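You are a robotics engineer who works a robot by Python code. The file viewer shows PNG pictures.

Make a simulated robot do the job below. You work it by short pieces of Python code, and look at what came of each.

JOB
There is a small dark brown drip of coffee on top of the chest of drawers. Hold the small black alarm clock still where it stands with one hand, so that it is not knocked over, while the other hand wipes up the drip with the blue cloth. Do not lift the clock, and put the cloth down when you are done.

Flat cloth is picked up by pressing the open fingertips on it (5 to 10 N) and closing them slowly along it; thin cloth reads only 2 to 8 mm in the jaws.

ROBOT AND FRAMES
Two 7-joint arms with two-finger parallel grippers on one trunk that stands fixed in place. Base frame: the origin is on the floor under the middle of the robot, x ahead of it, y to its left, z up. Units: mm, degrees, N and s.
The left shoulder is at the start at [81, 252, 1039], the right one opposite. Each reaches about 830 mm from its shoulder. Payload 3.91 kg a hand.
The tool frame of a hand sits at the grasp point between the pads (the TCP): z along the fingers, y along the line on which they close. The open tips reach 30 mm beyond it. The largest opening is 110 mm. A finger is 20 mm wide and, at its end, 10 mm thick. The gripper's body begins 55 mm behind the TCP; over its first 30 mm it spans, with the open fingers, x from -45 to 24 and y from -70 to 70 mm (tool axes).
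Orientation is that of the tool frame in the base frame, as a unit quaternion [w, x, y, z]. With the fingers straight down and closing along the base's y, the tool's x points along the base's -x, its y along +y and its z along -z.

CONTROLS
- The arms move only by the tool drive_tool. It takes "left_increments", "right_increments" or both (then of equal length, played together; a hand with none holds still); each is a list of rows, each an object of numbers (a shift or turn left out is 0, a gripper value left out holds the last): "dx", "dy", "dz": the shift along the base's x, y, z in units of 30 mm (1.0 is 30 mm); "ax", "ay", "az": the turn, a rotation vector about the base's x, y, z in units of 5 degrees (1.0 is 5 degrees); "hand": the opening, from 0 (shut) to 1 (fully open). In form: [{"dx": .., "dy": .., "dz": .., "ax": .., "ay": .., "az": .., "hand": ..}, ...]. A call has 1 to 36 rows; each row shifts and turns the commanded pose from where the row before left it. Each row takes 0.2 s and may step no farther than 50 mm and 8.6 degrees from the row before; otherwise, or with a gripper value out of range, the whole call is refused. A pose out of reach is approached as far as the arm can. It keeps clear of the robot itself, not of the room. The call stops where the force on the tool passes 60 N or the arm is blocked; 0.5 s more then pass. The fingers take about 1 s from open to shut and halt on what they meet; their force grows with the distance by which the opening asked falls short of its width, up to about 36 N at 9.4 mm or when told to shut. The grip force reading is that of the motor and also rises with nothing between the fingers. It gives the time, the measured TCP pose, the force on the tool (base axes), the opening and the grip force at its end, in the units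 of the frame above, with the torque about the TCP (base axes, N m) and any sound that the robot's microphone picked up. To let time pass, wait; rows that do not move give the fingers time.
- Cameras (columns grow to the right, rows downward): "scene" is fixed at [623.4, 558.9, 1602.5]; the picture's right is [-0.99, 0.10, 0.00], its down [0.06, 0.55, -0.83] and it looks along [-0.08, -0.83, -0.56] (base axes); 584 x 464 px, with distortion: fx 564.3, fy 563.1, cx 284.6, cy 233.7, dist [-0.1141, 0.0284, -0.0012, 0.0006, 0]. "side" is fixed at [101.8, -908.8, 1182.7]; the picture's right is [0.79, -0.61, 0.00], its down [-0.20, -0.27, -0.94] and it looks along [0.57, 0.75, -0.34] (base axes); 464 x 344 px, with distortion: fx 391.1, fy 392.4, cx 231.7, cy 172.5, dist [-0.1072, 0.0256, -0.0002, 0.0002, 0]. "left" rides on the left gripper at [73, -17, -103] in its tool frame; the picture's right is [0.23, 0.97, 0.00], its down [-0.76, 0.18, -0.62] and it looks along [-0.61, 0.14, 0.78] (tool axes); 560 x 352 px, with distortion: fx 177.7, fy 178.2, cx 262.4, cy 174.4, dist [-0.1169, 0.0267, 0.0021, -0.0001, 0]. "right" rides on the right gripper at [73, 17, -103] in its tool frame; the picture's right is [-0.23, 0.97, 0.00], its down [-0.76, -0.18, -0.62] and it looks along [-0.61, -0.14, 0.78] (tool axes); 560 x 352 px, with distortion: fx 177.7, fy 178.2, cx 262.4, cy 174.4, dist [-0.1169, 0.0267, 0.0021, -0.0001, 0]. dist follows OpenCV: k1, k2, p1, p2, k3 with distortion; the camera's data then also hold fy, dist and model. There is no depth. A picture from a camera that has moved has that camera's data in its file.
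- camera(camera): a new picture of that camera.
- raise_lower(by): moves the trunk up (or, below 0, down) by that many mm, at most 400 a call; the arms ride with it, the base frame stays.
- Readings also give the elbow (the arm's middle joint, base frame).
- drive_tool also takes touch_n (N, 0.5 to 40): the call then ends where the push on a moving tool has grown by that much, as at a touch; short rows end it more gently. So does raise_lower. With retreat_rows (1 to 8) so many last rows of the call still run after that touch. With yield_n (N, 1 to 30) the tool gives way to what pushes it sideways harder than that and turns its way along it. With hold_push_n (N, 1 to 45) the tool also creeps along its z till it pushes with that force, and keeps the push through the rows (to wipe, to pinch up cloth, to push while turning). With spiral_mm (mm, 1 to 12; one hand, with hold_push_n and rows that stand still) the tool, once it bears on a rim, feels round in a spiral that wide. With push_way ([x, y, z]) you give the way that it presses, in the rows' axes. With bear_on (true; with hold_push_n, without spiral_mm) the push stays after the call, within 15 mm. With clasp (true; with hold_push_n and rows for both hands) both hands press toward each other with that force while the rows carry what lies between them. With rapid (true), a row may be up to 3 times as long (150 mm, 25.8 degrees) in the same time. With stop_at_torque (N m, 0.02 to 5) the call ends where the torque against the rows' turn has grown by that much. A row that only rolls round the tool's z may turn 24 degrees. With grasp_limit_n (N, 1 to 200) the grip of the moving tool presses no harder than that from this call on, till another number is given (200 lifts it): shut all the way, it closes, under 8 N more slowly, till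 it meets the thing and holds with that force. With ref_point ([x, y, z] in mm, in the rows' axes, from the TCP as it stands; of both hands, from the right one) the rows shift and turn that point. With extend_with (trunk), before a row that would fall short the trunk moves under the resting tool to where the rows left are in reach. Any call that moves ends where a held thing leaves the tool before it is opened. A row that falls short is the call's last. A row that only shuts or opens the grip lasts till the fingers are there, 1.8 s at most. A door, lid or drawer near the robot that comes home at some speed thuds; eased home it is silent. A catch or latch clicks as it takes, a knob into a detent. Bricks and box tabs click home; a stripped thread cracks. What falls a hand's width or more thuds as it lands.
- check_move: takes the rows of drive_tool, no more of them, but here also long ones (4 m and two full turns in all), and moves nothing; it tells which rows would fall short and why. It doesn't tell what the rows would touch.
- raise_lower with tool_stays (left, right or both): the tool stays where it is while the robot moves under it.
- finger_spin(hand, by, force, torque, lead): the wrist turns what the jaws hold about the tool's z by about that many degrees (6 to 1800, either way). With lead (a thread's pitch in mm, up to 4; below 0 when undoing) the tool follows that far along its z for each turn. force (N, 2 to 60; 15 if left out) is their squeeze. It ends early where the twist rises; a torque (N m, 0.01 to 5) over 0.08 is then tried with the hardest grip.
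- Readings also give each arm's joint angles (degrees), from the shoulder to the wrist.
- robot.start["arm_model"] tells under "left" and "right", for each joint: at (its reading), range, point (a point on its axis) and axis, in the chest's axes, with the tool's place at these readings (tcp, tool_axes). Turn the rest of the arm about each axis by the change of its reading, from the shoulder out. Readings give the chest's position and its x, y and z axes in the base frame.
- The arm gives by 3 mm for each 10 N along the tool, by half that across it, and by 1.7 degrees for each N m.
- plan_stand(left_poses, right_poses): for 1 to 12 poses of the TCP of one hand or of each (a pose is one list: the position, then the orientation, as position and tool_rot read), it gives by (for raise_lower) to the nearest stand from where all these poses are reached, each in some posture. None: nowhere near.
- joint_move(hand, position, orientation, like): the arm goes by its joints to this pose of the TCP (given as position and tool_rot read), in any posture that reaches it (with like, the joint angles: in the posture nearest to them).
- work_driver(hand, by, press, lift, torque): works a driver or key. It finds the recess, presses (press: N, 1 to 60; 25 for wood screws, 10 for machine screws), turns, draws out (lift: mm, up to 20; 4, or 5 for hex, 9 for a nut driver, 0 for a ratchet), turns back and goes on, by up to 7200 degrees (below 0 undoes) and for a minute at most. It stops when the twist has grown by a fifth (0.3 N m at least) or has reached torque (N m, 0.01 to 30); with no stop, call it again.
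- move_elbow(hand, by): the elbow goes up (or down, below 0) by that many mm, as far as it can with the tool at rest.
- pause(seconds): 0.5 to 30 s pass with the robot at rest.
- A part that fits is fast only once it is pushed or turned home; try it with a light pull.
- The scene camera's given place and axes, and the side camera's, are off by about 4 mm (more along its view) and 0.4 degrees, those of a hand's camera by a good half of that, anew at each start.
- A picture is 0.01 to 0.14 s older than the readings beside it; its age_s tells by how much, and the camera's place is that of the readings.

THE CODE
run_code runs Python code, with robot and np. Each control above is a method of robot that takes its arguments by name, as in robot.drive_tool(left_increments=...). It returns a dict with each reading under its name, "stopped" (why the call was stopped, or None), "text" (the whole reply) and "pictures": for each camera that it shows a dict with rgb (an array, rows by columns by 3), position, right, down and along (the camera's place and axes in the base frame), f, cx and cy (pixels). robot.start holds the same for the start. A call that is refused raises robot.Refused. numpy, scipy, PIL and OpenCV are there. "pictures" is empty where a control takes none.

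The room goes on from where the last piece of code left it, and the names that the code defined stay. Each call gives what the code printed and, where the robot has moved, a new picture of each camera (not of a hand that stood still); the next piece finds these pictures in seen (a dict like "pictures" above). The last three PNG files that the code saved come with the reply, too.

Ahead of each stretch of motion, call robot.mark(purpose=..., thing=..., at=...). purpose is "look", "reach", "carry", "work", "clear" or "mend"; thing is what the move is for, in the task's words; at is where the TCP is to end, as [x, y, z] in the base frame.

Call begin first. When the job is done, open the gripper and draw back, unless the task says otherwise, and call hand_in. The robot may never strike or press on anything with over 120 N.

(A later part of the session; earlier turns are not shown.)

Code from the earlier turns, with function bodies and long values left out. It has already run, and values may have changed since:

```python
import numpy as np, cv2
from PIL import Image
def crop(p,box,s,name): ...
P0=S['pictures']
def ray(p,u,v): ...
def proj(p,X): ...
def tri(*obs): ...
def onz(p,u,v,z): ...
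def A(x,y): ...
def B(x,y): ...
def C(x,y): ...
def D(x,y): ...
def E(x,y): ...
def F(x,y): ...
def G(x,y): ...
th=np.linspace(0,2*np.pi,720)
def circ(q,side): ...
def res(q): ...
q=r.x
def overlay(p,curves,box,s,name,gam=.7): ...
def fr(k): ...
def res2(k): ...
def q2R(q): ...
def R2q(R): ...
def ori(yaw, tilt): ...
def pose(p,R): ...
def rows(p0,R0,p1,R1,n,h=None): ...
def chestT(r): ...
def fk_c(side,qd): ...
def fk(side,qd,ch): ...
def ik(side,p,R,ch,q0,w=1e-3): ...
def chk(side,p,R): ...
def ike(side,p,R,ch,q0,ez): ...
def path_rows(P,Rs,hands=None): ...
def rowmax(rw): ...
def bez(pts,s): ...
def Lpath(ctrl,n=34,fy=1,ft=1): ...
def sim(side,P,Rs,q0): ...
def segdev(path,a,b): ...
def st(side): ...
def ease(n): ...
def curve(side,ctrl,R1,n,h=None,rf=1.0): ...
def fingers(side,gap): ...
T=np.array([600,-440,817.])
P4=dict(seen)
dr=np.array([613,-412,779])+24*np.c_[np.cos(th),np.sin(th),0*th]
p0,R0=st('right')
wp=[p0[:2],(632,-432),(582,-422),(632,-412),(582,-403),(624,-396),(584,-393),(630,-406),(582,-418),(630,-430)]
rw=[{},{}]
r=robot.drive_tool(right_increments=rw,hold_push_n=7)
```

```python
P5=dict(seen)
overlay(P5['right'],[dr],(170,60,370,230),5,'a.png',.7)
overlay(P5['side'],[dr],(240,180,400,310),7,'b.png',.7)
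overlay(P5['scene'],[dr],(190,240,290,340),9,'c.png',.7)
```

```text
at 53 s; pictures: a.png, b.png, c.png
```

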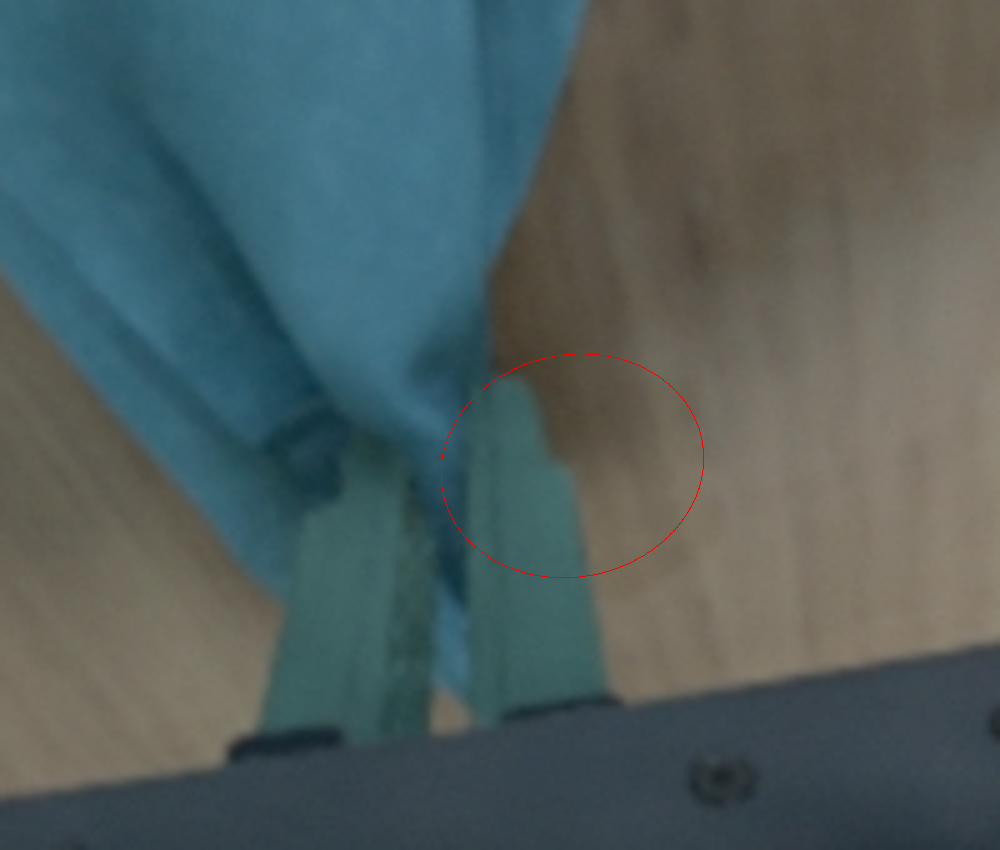

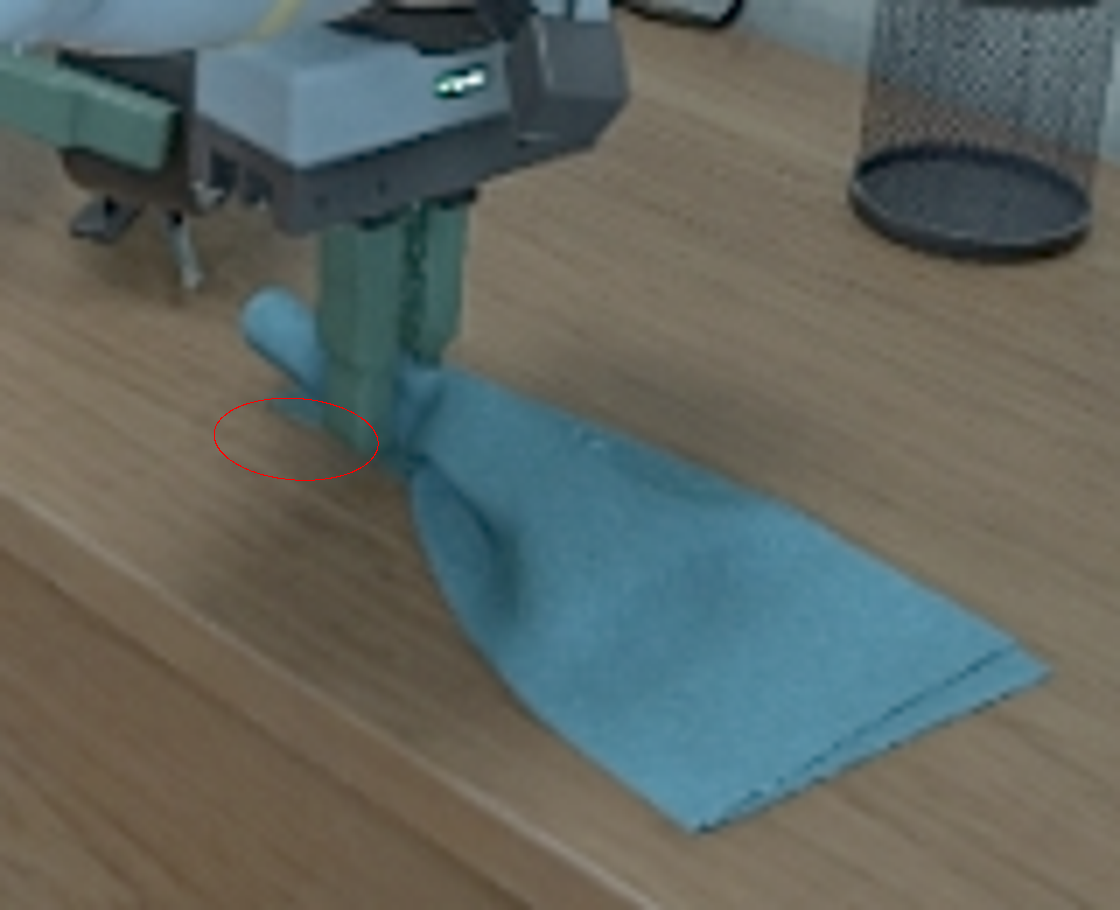

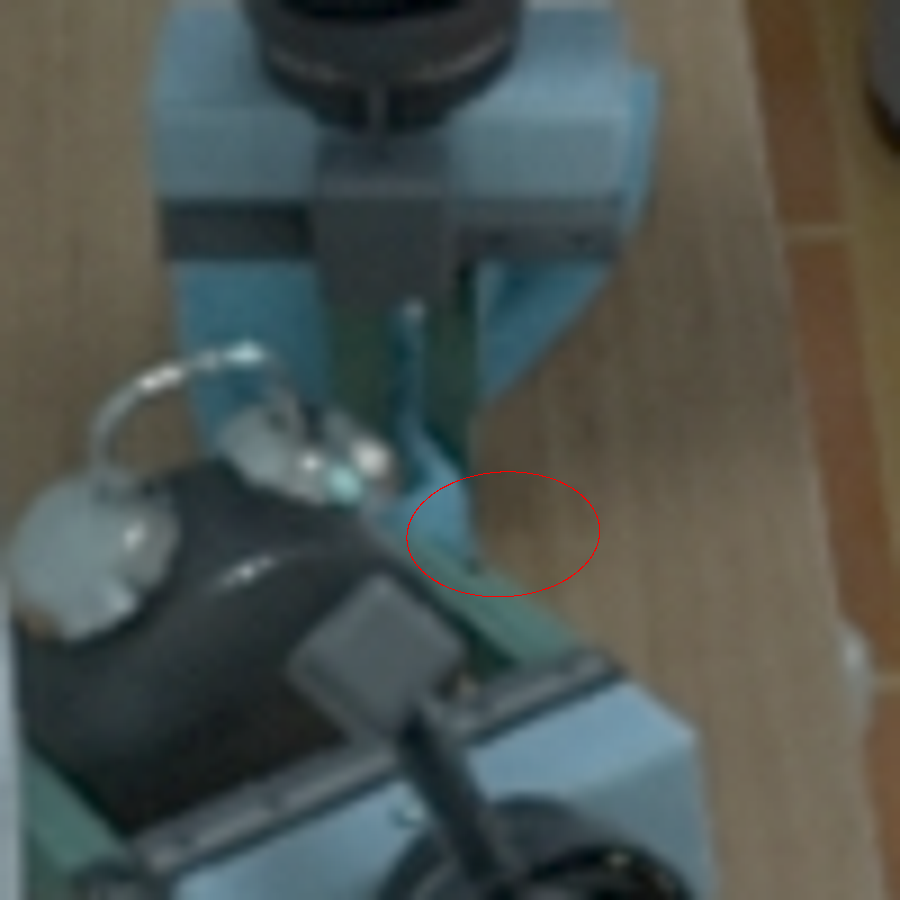

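```python
def avg(cam,n=8):
    ps=[robot.camera(camera=cam)['pictures'][cam] for i in range(n)]
    p=dict(ps[-1]);p['f32']=np.mean([x['rgb'].astype(float) for x in ps],0);return p
def topview(p,x0=560,x1=690,y0=-470,y1=-350,s=6,z=780):
    xs=np.arange(x1,x0,-1/s);ys=np.arange(y1,y0,-1/s)
    X,Y=np.meshgrid(xs,ys,indexing='ij')
    uv=proj(p,np.c_[X.ravel(),Y.ravel(),np.full(X.size,z)]).reshape(*X.shape,2).astype(np.float32)
    return cv2.remap(p.get('f32',p['rgb']).astype(np.float32),uv[...,0],uv[...,1],cv2.INTER_CUBIC)
def stretch(im,lo,hi): return (np.clip((im-lo)/(hi-lo),0,1)*255).astype(np.uint8)
pa=avg('right');t=topview(pa)
ratio=t[...,2]/np.maximum(t[...,0],1)
m=np.median(ratio[500:,:]);print(m)
Image.fromarray(np.hstack([stretch(t,30,130),np.repeat(stretch(ratio,m-.1,m+.1)[...,None],3,2)])).save('a.png')
ps_=avg('side');t=topview(ps_);ratio=t[...,2]/np.maximum(t[...,0],1);m=np.median(ratio[500:,:])
Image.fromarray(np.hstack([stretch(t,30,130),np.repeat(stretch(ratio,m-.1,m+.1)[...,None],3,2)])).save('b.png')
t=topview(P0['side']);ratio=t[...,2]/np.maximum(t[...,0],1)
Image.fromarray(np.hstack([stretch(t,30,130),np.repeat(stretch(ratio,m-.1,m+.1)[...,None],3,2)])).save('c.png')
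```

```text
0.739305
at 53 s; pictures: a.png, b.png, c.png
```

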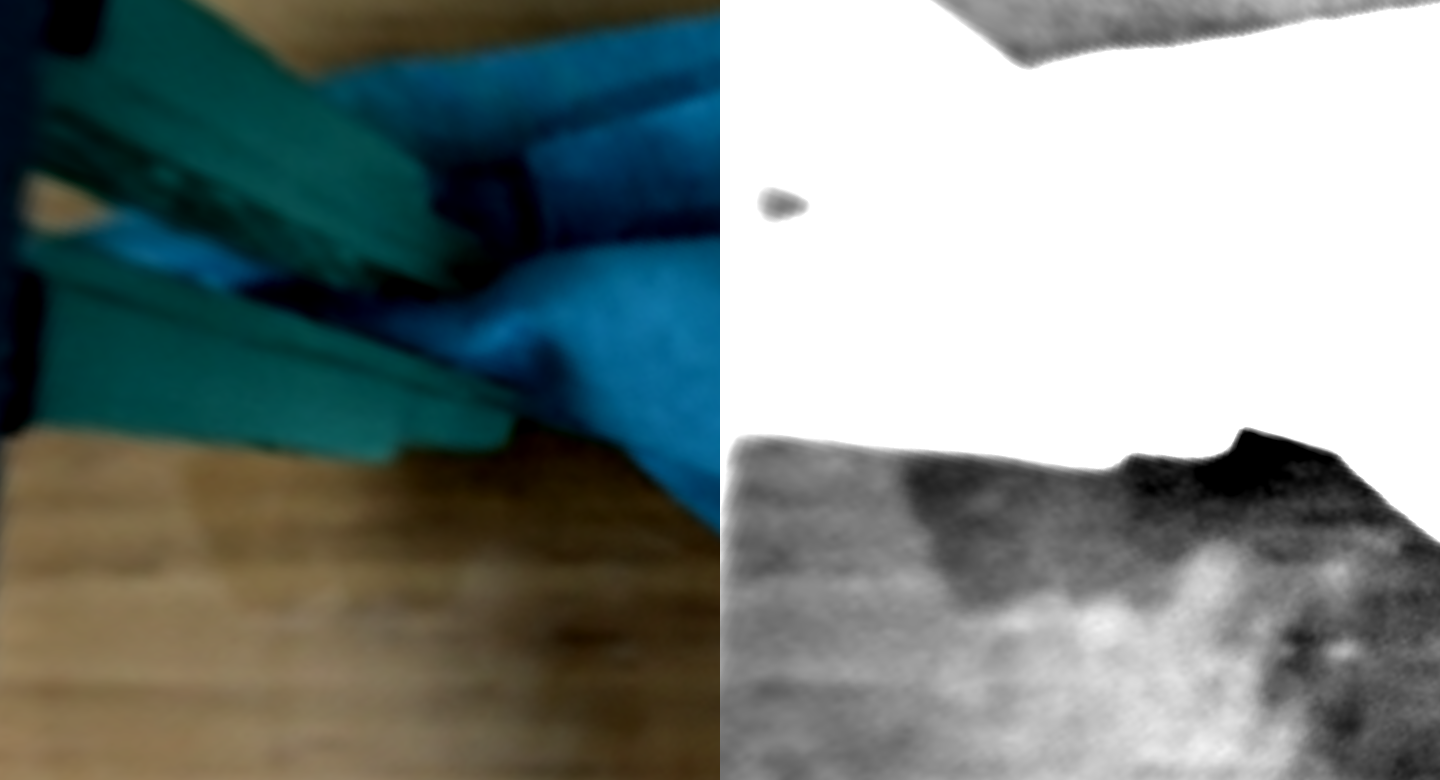

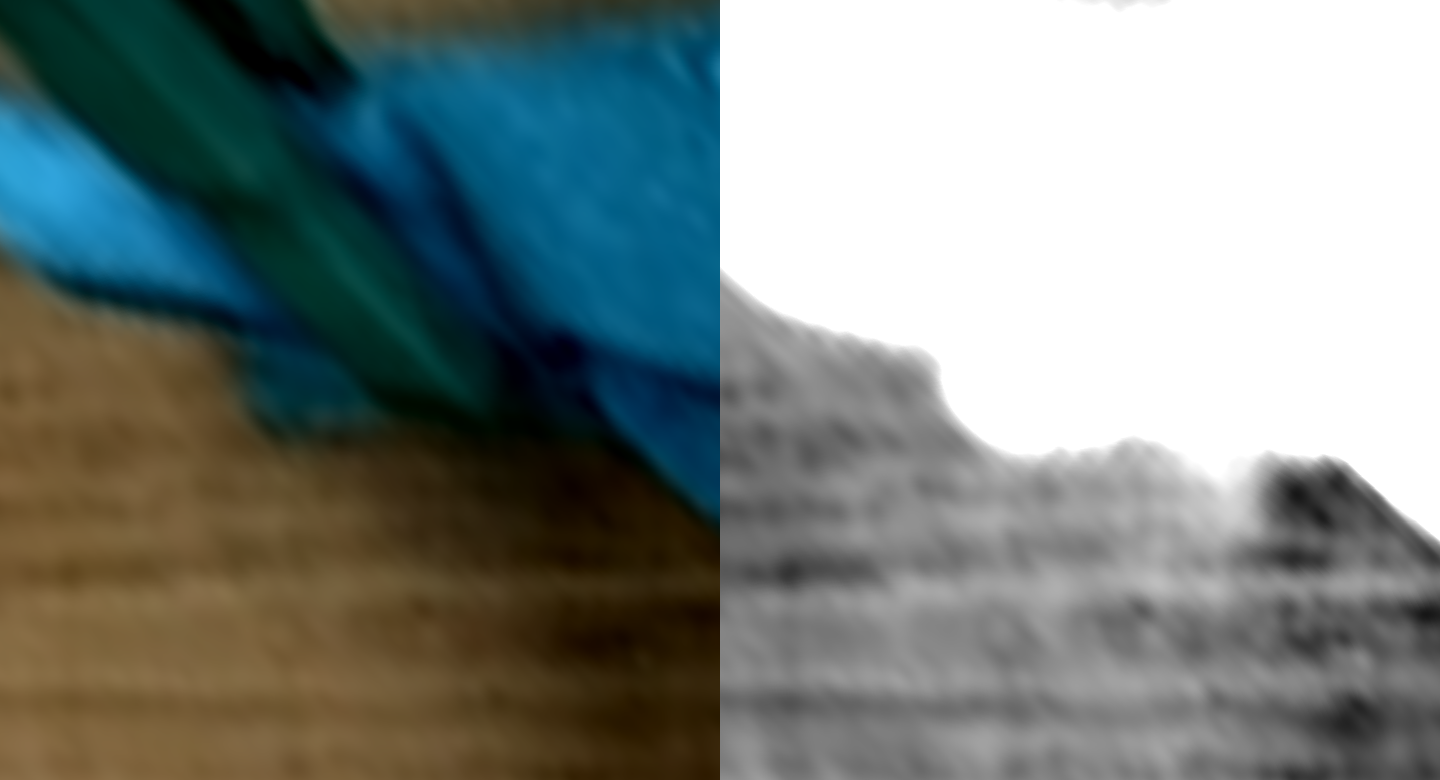

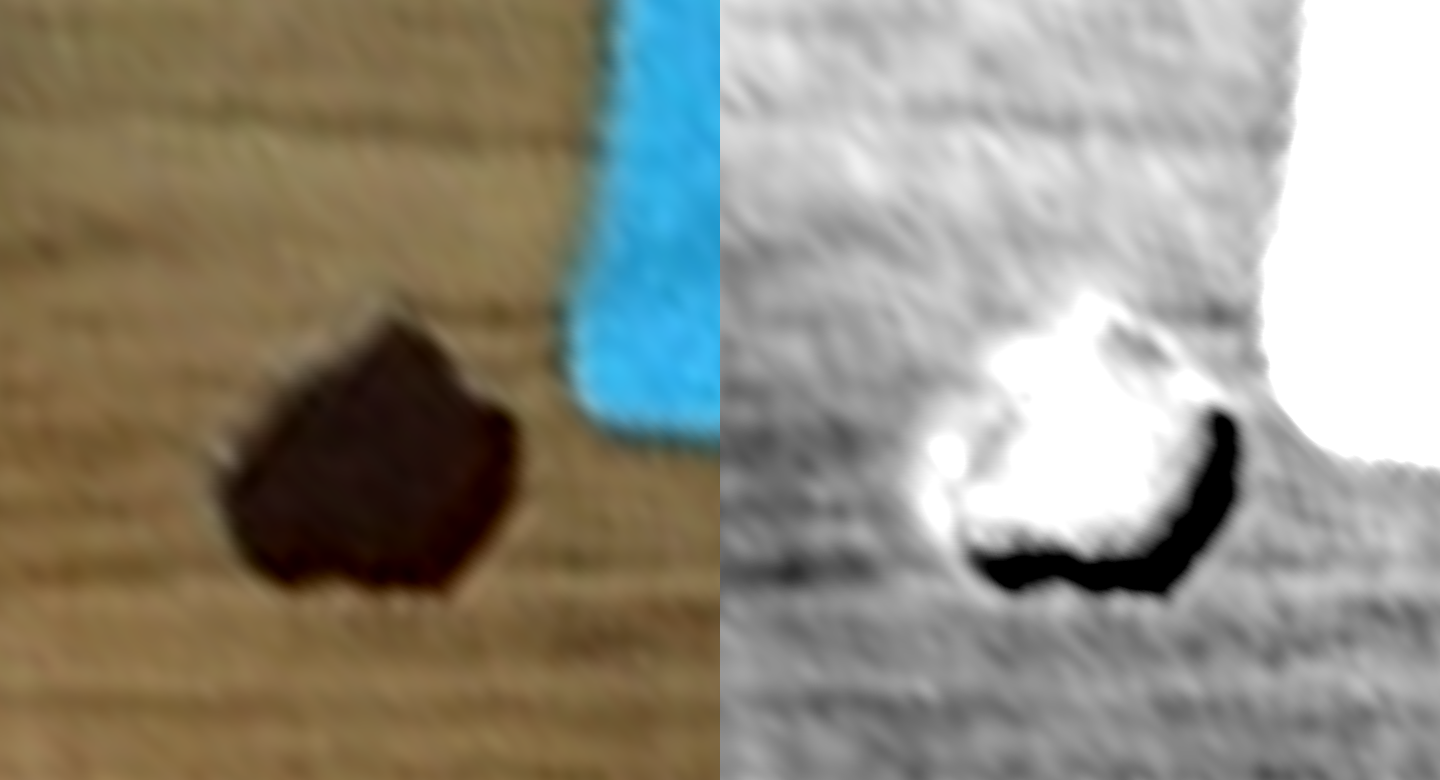

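```python
robot.mark(purpose='work',thing='wipe up the last film of the coffee drip',at=[632,-434,813])
p0,R0=st('right')
wp=[p0[:2],(580,-422),(630,-411),(578,-401),(620,-394),(580,-388),(616,-387),(580,-395),(630,-406),(580,-418),(632,-434)]
rw=[]
for A_,B_ in zip(wp[:-1],wp[1:]):
    d=np.array(B_,float)-np.array(A_,float)
    n=4 if np.linalg.norm(d)>48 else 3
    for f_ in np.diff(ease(n)): rw.append({'dx':float(d[0]*f_/30),'dy':float(d[1]*f_/30)})
print(len(rw))
r=robot.drive_tool(right_increments=rw,hold_push_n=9);print(r['text']);cur=r
pa=avg('right');t=topview(pa)
ratio=t[...,2]/np.maximum(t[...,0],1)
m=np.median(ratio[500:,:]);print(m)
Image.fromarray(np.hstack([stretch(t,30,130),np.repeat(stretch(ratio,m-.1,m+.1)[...,None],3,2)])).save('a.png')
```

```text
36
time_s: 60.3
left_position: [666.9, -278.0, 845.6]
left_tool_rot: [0.332, 0.658, -0.394, 0.549]
left_wrist_force: [0.4, 0.5, 0.4]
left_moment: [0.06, -0.02, 0.0]
left_finger_gap: 98.4
left_grasp_force: 14.4
left_joint angles: [142.6, -9.4, -92.2, 62.0, 57.2, -14.3, -137.8]
left_elbow: [452.2, 168.9, 872.9]
right_position: [632.4, -434.3, 813.6]
right_tool_rot: [0.002, -0.669, 0.743, 0.002]
right_wrist_force: [-3.0, -0.1, 8.9]
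right_moment: [-0.03, 0.06, -0.01]
right_finger_gap: 7.7
right_grasp_force: 11.5
right_joint angles: [-1.6, 134.4, 44.7, 69.4, 121.1, -90.5, -71.9]
right_elbow: [327.4, -475.3, 984.2]
right joints allow a turn about the tool's z of: [250.0, -100.0]
trunk travel left (down, up): [-99.0, 415.0]
chest position: [117.1, 0.6, 844.5]
chest axes: [[0.7085, -0.0003, -0.7057], [0.0, 1.0, -0.0004], [0.7057, 0.0003, 0.7085]]
0.74665785
at 61 s; pictures: scene, right, side, a.png
```

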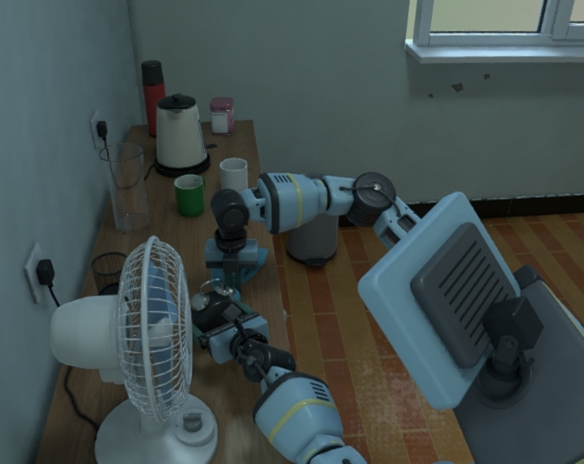

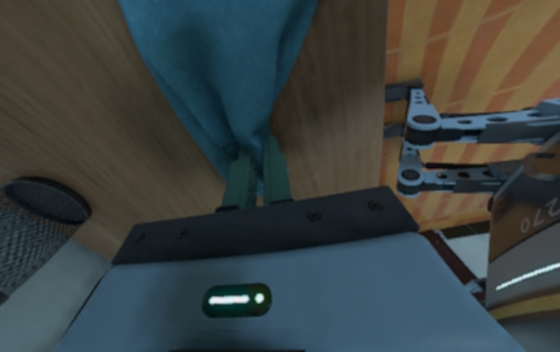

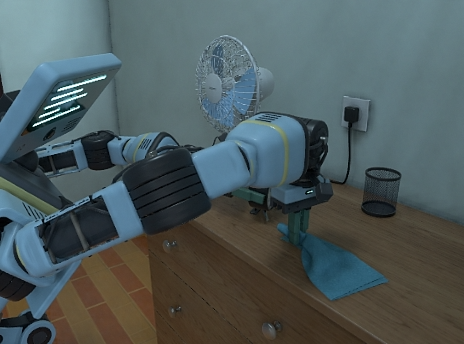

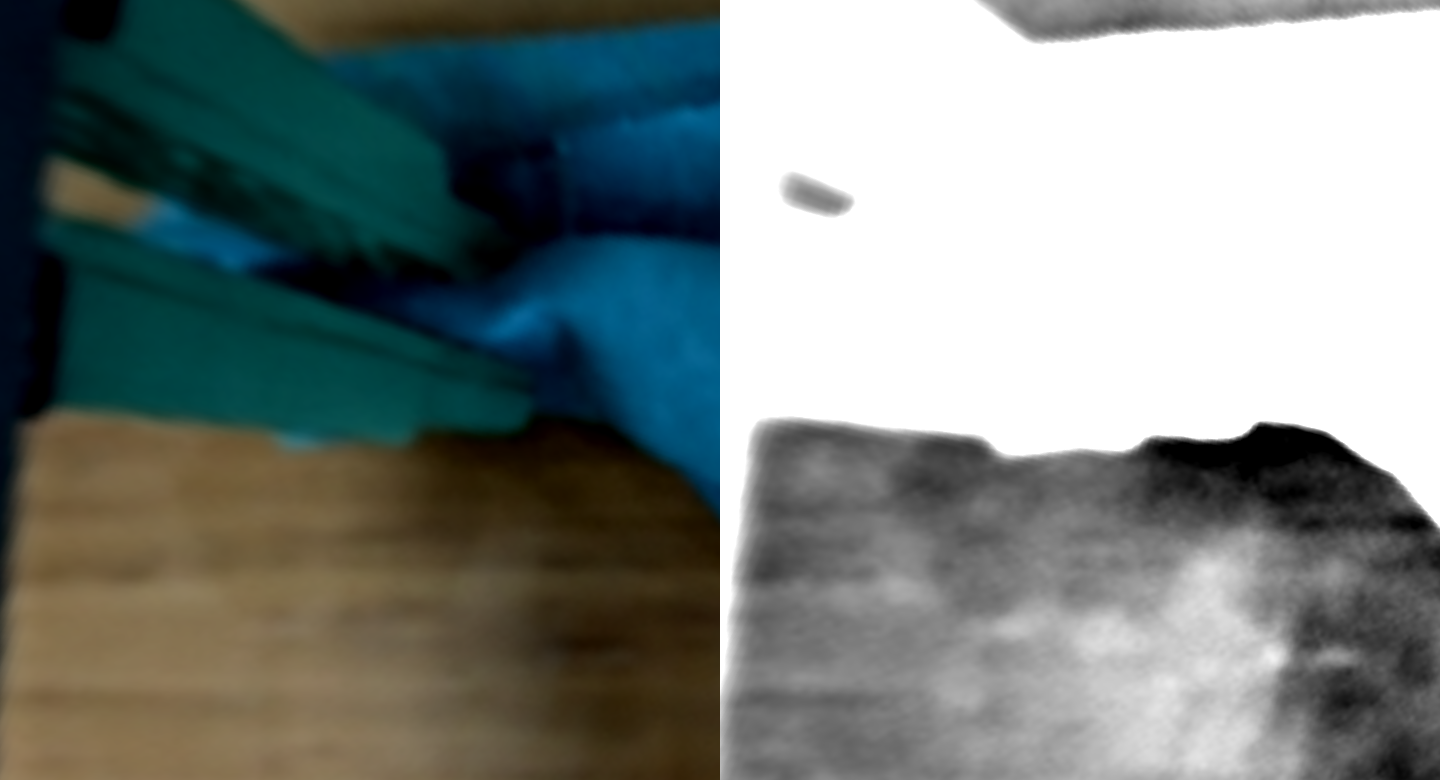

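```python
def samp(p,x0,x1,y0,y1): return topview(p,x0,x1,y0,y1,s=2).reshape(-1,3).mean(0)
print('orig',samp(P0['right'],603,620,-420,-402)/samp(P0['right'],603,620,-378,-362))
for nm,p in (('after1',P5['right']),('after2',pa)):
    for xa,xb in ((606,613),(599,606),(592,599)):
        yb={606:-381,599:-385,592:-389}[xa]
        print(nm,xa,(samp(p,xa,xb,yb-9,yb-2)/samp(p,xa,xb,yb+2,yb+9)).round(3))
    print(nm,'ref',(samp(p,574,584,-392,-385)/samp(p,574,584,-381,-374)).round(3))
ims=[]
for p in (P5['right'],pa):
    t=topview(p,570,625,-440,-360,s=10)
    t=cv2.GaussianBlur(t,(0,0),5)
    ref=t[:,40:140].mean(1,keepdims=True)
    t=t/ref; t=t/t[-80:].mean(0,keepdims=True)
    ims.append(stretch(t,.8,1.15))
Image.fromarray(np.hstack(ims)).save('a.png')
```

```text
orig [0.54270136 0.43047404 0.43653053]
after1 606 [0.935 0.911 0.862]
after1 599 [0.935 0.917 0.89 ]
after1 592 [0.96  0.949 0.914]
after1 ref [0.993 1.001 1.01 ]
after2 606 [0.959 0.949 0.914]
after2 599 [0.975 0.969 0.956]
after2 592 [0.985 0.984 0.966]
after2 ref [0.998 1.007 1.02 ]
at 61 s; pictures: a.png
```

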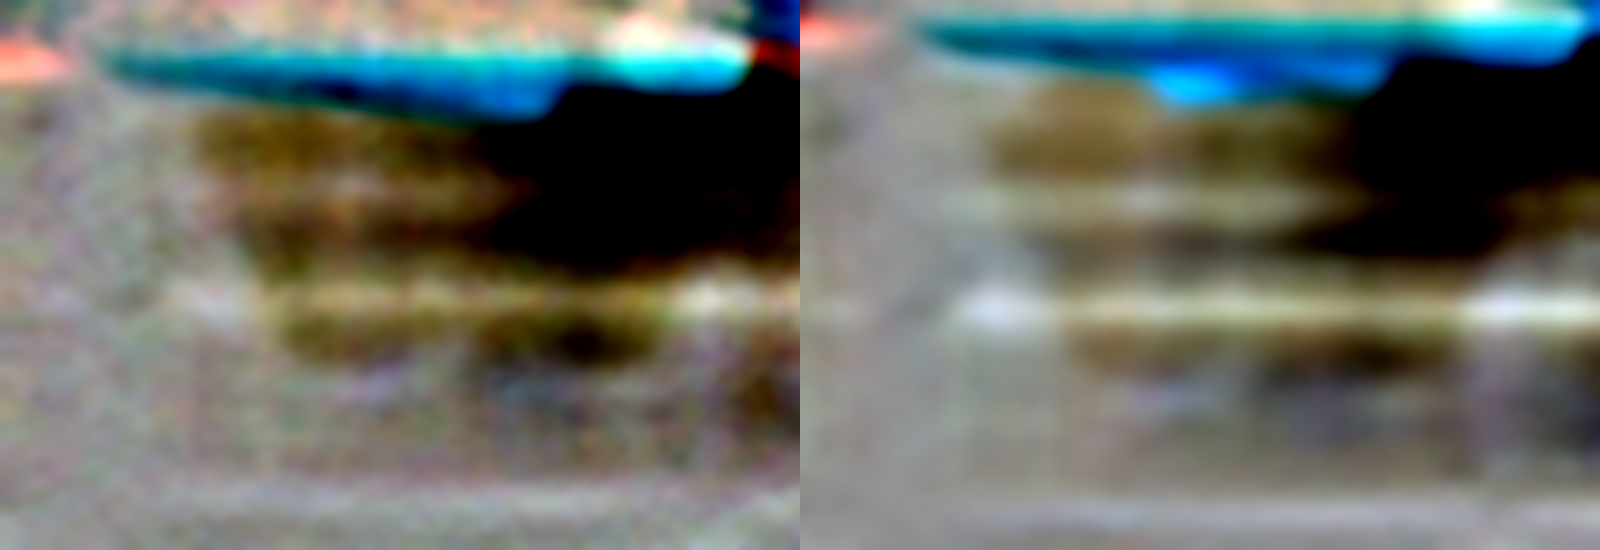

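```python
robot.mark(purpose='work',thing='wipe up the last film of the coffee drip',at=[634,-436,813])
p0,R0=st('right')
N=36; pts=[p0[:2]]
for i in range(1,N+1):
    s=i/N; ang=np.radians(-45)-2*np.pi*5*s
    cy=-421+20*np.sin(np.pi*s)**0.8
    pts.append(np.array([605+25*np.cos(ang),cy+15*np.sin(ang)]))
pts[-1]=np.array([632,-434.])
pts=np.array(pts);print(pts.round().astype(int).tolist())
rw=[{'dx':float(d[0]/30),'dy':float(d[1]/30)} for d in np.diff(pts,axis=0)]
r=robot.drive_tool(right_increments=rw,hold_push_n=12);print(r['text']);cur=r
pb=avg('right')
def report(p):
    for xa,xb in ((606,613),(599,606),(592,599)):
        yb={606:-381,599:-385,592:-389}[xa]
        print(xa,(samp(p,xa,xb,yb-9,yb-2)/samp(p,xa,xb,yb+2,yb+9)).round(3))
    print('ref',(samp(p,574,584,-392,-385)/samp(p,574,584,-381,-374)).round(3))
report(pb)
ims=[]
for p in (pa,pb):
    t=topview(p,570,625,-440,-360,s=10)
    t=cv2.GaussianBlur(t,(0,0),5)
    ref=t[:,40:140].mean(1,keepdims=True)
    t=t/ref; t=t/t[-80:].mean(0,keepdims=True)
    ims.append(stretch(t,.8,1.15))
Image.fromarray(np.hstack(ims)).save('a.png')
```

```text
[[632, -434], [603, -433], [585, -425], [581, -410], [594, -399], [616, -397], [629, -406], [625, -417], [607, -422], [587, -416], [580, -404], [591, -392], [611, -389], [628, -396], [628, -408], [611, -416], [591, -414], [580, -402], [587, -390], [607, -386], [625, -393], [629, -405], [616, -416], [594, -416], [581, -407], [585, -395], [603, -390], [623, -395], [630, -408], [619, -420], [599, -424], [582, -417], [582, -406], [599, -400], [619, -404], [630, -417], [632, -434]]
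time_s: 68.2
left_position: [667.1, -277.5, 845.7]
left_tool_rot: [0.331, 0.659, -0.392, 0.55]
left_wrist_force: [0.1, -0.1, 0.2]
left_moment: [0.02, -0.01, -0.01]
left_finger_gap: 98.4
left_grasp_force: 14.5
left_joint angles: [142.7, -9.4, -92.2, 62.0, 57.3, -14.2, -137.8]
left_elbow: [452.2, 168.9, 872.9]
right_position: [633.3, -431.4, 813.9]
right_tool_rot: [0.004, -0.671, 0.742, 0.001]
right_wrist_force: [0.3, 4.6, 12.4]
right_moment: [0.14, -0.05, 0.0]
right_finger_gap: 7.8
right_grasp_force: 11.4
right_joint angles: [-1.8, 134.3, 45.3, 69.8, 120.7, -90.3, -71.7]
right_elbow: [326.3, -473.1, 984.0]
right joints allow a turn about the tool's z of: [250.0, -100.0]
trunk travel left (down, up): [-99.0, 415.0]
chest position: [117.3, 1.0, 844.5]
chest axes: [[0.7084, -0.0006, -0.7058], [-0.0001, 1.0, -0.0009], [0.7058, 0.0007, 0.7084]]
606 [0.98  0.974 0.96 ]
599 [0.981 0.983 0.983]
592 [0.995 1.003 0.992]
ref [1.001 1.011 1.023]
at 68 s; pictures: scene, side, a.png
```

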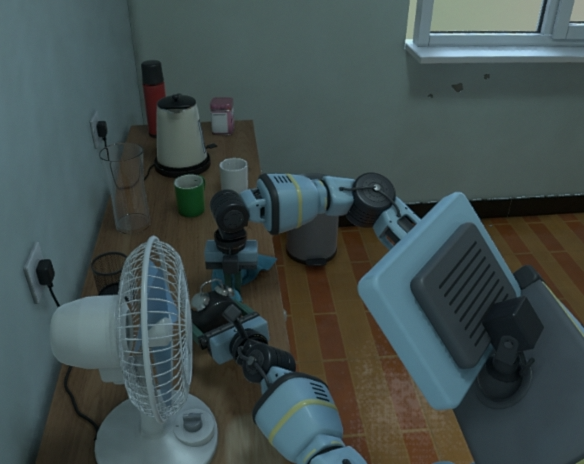

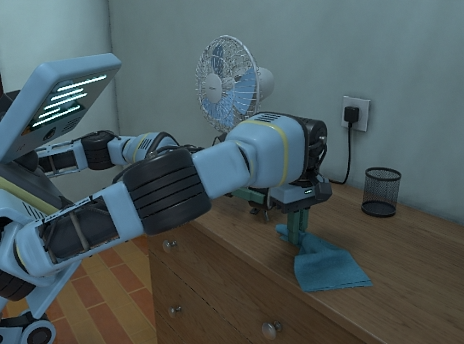

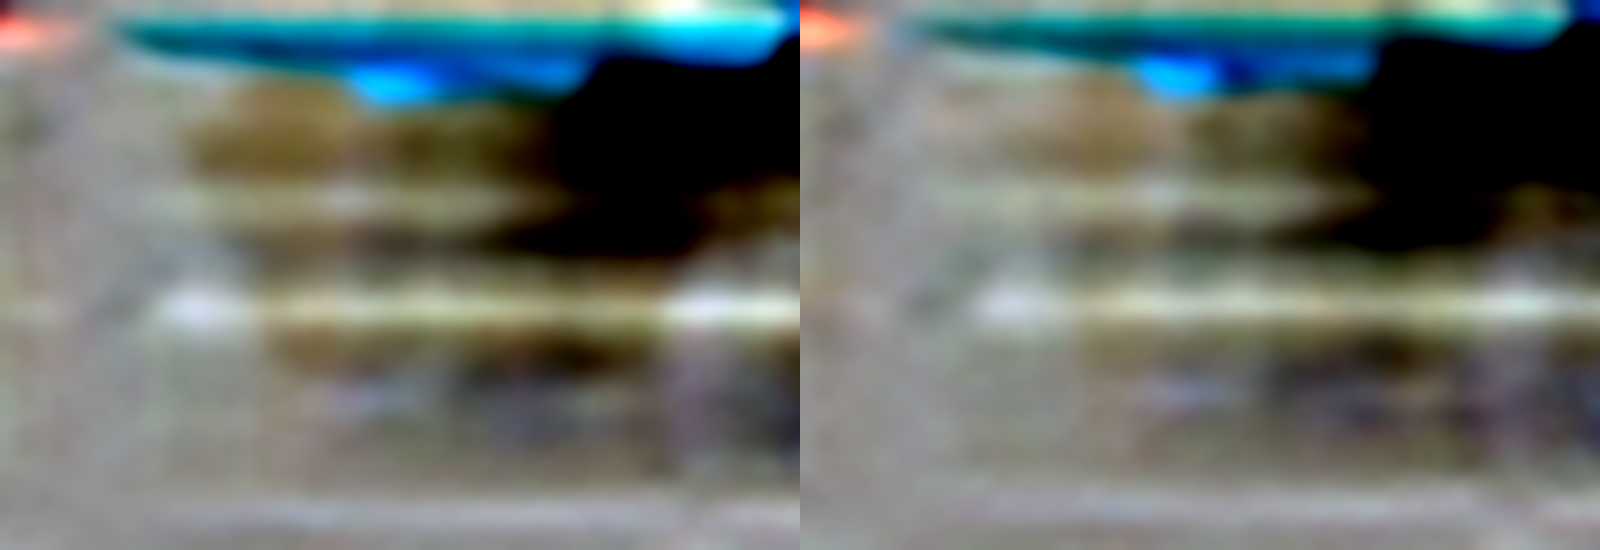

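```python
T=np.array([680,-512,818.])
robot.mark(purpose='carry',thing='blue cloth back to its place',at=[float(v) for v in T])
p0,R0=st('right')
rw,PR,RR=curve('right',[p0+[0,0,60],[670,-500,900],[680,-520,850],T],R0,13)
c=robot.check_move(right_increments=rw)['text'];print(c)
if 'every row' in c:
    r=robot.drive_tool(right_increments=rw);print(r['text']);cur=r
```

```text
every row is in reach
time_s: 71.2
left_position: [667.2, -278.0, 845.5]
left_tool_rot: [0.332, 0.658, -0.393, 0.55]
left_wrist_force: [0.4, 0.3, 0.0]
left_moment: [0.0, 0.0, 0.03]
left_finger_gap: 98.4
left_grasp_force: 13.2
left_joint angles: [142.6, -9.4, -92.2, 62.0, 57.2, -14.2, -137.8]
left_elbow: [452.2, 168.9, 872.9]
right_position: [676.9, -515.5, 816.2]
right_tool_rot: [0.001, -0.67, 0.743, -0.001]
right_wrist_force: [-0.4, -2.4, 9.4]
right_moment: [-0.04, 0.12, 0.03]
right_finger_gap: 7.8
right_grasp_force: 11.7
right_joint angles: [-15.9, 143.3, 47.6, 32.1, 121.9, -97.7, -95.2]
right_elbow: [385.2, -432.4, 948.1]
right joints allow a turn about the tool's z of: [270.0, -80.0]
trunk travel left (down, up): [-99.0, 415.0]
chest position: [117.2, 0.6, 844.6]
chest axes: [[0.7085, -0.0002, -0.7057], [0.0, 1.0, -0.0003], [0.7057, 0.0002, 0.7085]]
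at 71 s; pictures: scene, right, side
```

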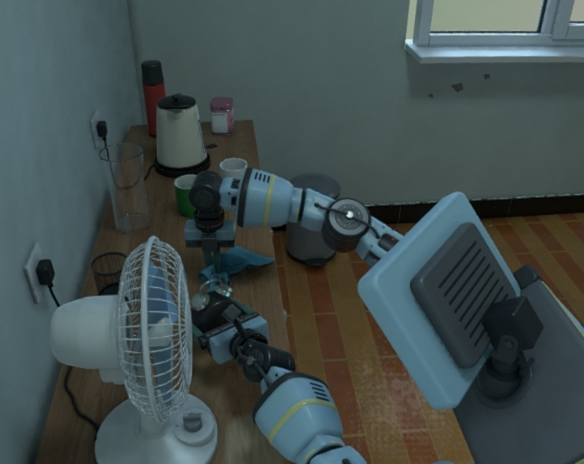

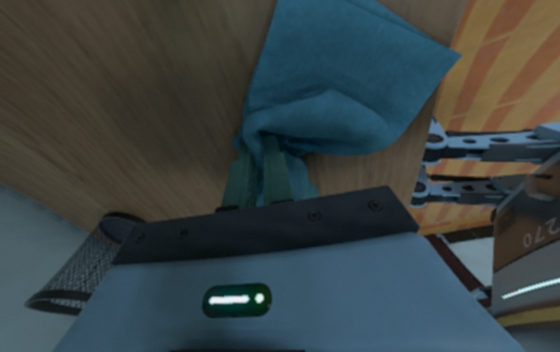

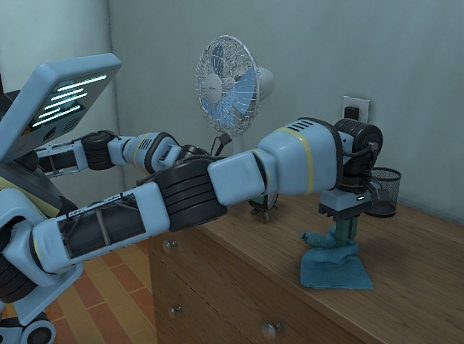

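```python
ps_=avg('side',10);pc=avg('scene',10);pl_=avg('left',10);pr2=avg('right',4)
ims=[]
for p in (P0['side'],ps_,pc):
    t=topview(p,560,690,-470,-350,s=4); ims.append(stretch(t,30,130))
Image.fromarray(np.hstack(ims)).save('a.png')
ims=[]
for p in (P0['side'],ps_,pr2):
    t=topview(p,490,780,-740,-340,s=1.3); ims.append(stretch(t,0,170))
Image.fromarray(np.hstack(ims)).save('b.png')
pp=dict(ps_);pp['rgb']=ps_['f32'].astype(np.uint8)
overlay(pp,[],(240,180,400,310),7,'c.png',.7)
print(onz(pr2,461,56,782))
```

```text
[ 522.6 -537.7  782. ]
at 71 s; pictures: a.png, b.png, c.png
```

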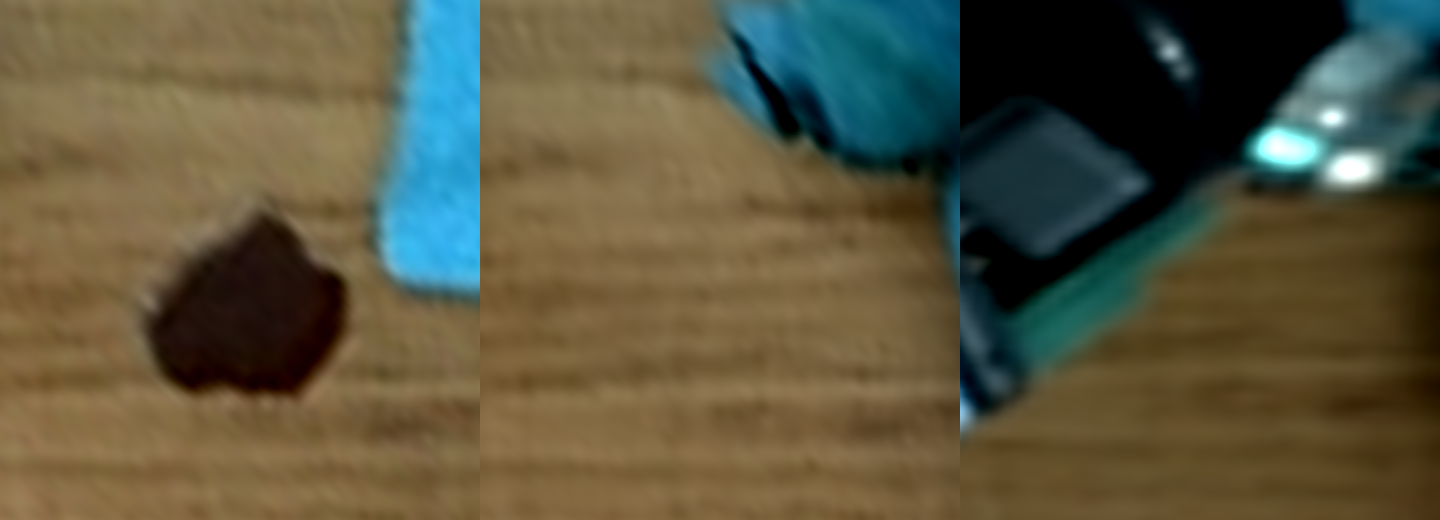

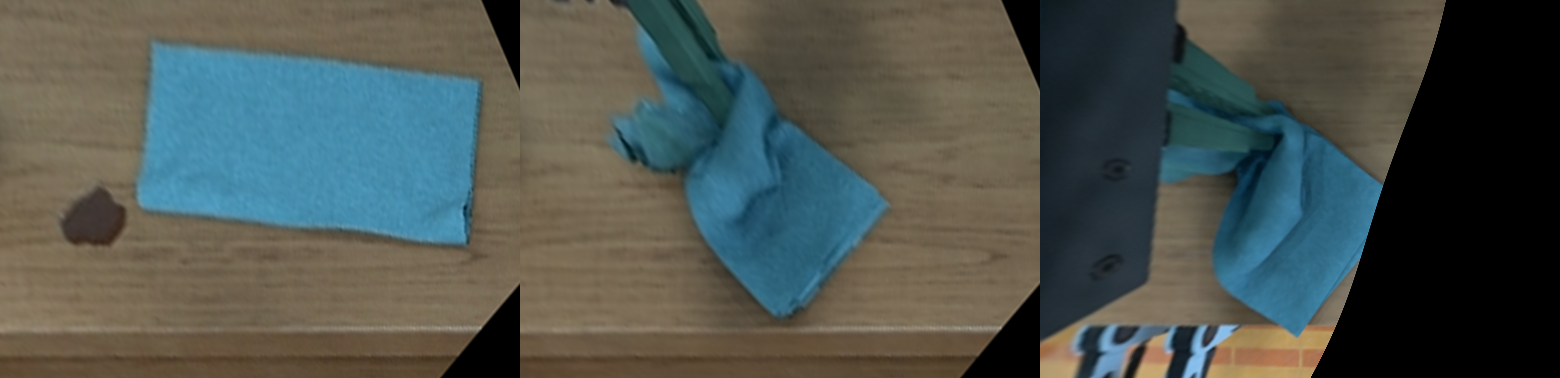

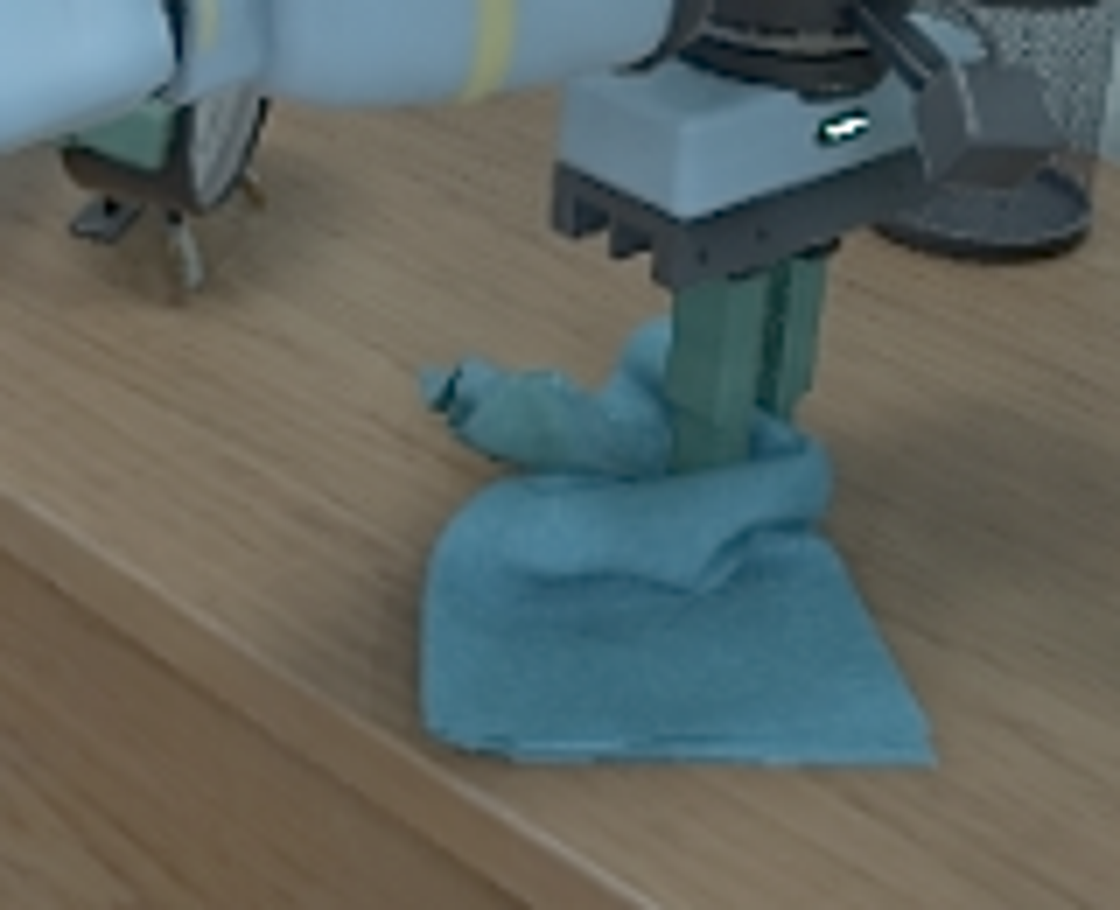

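```python
T=np.array([540,-490,940.])
robot.mark(purpose='clear',thing='blue cloth',at=[float(v) for v in T])
p0,R0=st('right')
rw0=[{'dz':0.06,'hand':0.2},{'dz':0.06,'hand':0.38},{'dz':0.1,'hand':0.45}]
rw,PR,RR=curve('right',[p0+[0,0,55],[655,-510,905],T-[0,0,6.6]],R0,11)
for i,d in enumerate(rw): d['hand']=0.45 if i<4 else min(1.0,0.45+0.12*(i-3))
c=robot.check_move(right_increments=rw0+rw)['text'];print(c)
if 'every row' in c:
    r=robot.drive_tool(right_increments=rw0+rw);print(r['text']);cur=r
```

```text
every row is in reach
time_s: 74.4
left_position: [667.4, -278.3, 845.5]
left_tool_rot: [0.331, 0.659, -0.393, 0.549]
left_wrist_force: [0.6, 0.3, -0.4]
left_moment: [-0.01, -0.02, 0.01]
left_finger_gap: 98.4
left_grasp_force: 13.9
left_joint angles: [142.7, -9.4, -92.1, 62.1, 57.1, -14.3, -137.7]
left_elbow: [452.2, 168.9, 872.9]
right_position: [542.2, -490.4, 933.0]
right_tool_rot: [-0.002, -0.668, 0.744, 0.001]
right_wrist_force: [0.8, 0.1, 0.4]
right_moment: [0.04, 0.01, 0.01]
right_finger_gap: 110.1
right_grasp_force: 0.1
right_joint angles: [14.6, 126.5, 48.1, 70.1, 116.6, -110.1, -75.1]
right_elbow: [257.0, -506.3, 1007.1]
right joints allow a turn about the tool's z of: [260.0, -100.0]
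trunk travel left (down, up): [-99.0, 415.0]
chest position: [118.8, 0.2, 842.9]
chest axes: [[0.7077, 0.0, -0.7065], [0.0001, 1.0, 0.0], [0.7065, 0.0, 0.7077]]
at 74 s; pictures: scene, right, side
```

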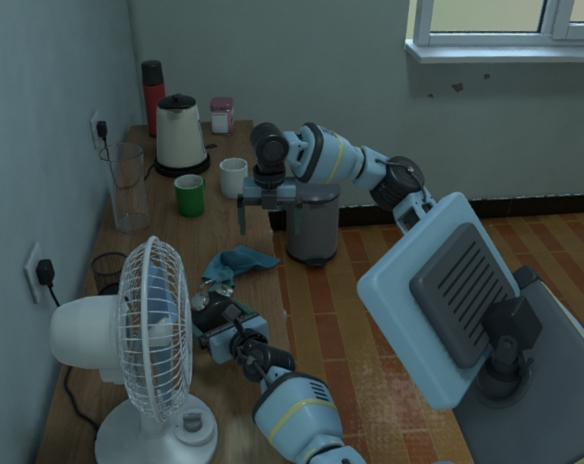

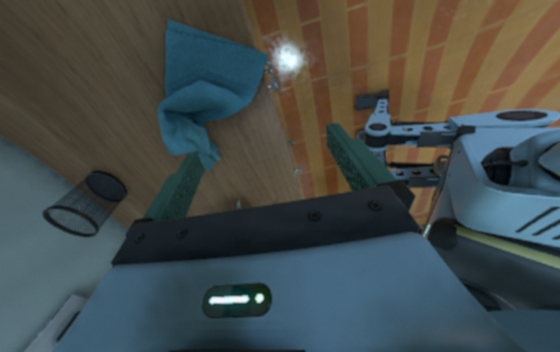

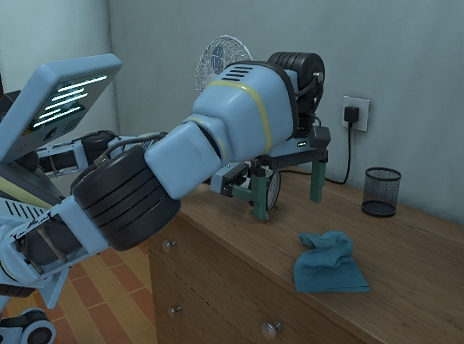

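```python
pr3=avg('right',12)
t=topview(pr3,550,690,-470,-350,s=5);ratio=t[...,2]/np.maximum(t[...,0],1);m=np.median(ratio)
Image.fromarray(np.hstack([stretch(t,30,130),np.repeat(stretch(ratio,m-.1,m+.1)[...,None],3,2)])).save('a.png')
```

```text
at 74 s; pictures: a.png
```

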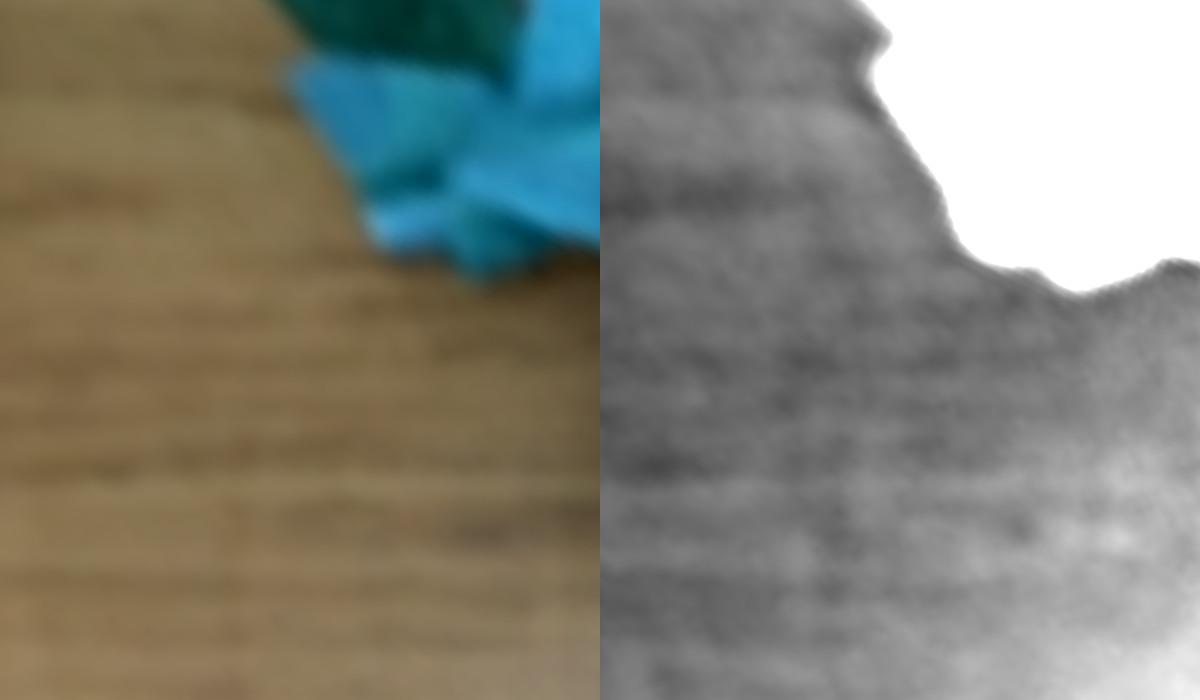

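```python
p0,R0=st('left');z=R0.as_matrix()[:,2]
T=p0-170*z+[-10,0,15]
robot.mark(purpose='clear',thing='small black alarm clock',at=[float(v) for v in T])
lw,P,Rs=curve('left',[p0-100*z,T],R0,10,h=1.0)
lw=[{'hand':1.0}]+lw
c=robot.check_move(left_increments=lw)['text'];print(c)
if 'every row' in c:
    r=robot.drive_tool(left_increments=lw);print(r['text']);cur=r
    pc=avg('scene',3)
    overlay(pc,[circ(q,1),circ(q,-1),dr],(170,230,300,370),7,'a.png')
```

```text
every row is in reach
time_s: 77.3
left_position: [577.7, -129.5, 890.1]
left_tool_rot: [0.331, 0.659, -0.392, 0.55]
left_wrist_force: [0.2, 0.4, 0.1]
left_moment: [0.02, -0.01, -0.01]
left_finger_gap: 109.8
left_grasp_force: 0.0
left_joint angles: [141.5, 20.0, -80.8, 107.5, 44.3, -32.9, -124.3]
left_elbow: [453.0, 337.8, 870.7]
right_position: [542.4, -490.3, 933.1]
right_tool_rot: [-0.002, -0.668, 0.744, 0.001]
right_wrist_force: [0.2, 0.5, 0.1]
right_moment: [-0.05, 0.04, 0.01]
right_finger_gap: 110.1
right_grasp_force: 0.0
right_joint angles: [14.5, 126.6, 48.2, 70.0, 116.7, -110.2, -75.2]
right_elbow: [261.2, -506.2, 1007.6]
left joints allow a turn about the tool's z of: [110.0, -220.0]
trunk travel left (down, up): [-99.0, 415.0]
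chest position: [118.6, 0.2, 843.0]
chest axes: [[0.7079, 0.0001, -0.7063], [0.0, 1.0, 0.0001], [0.7063, 0.0, 0.7079]]
at 77 s; pictures: scene, left, side, a.png
```

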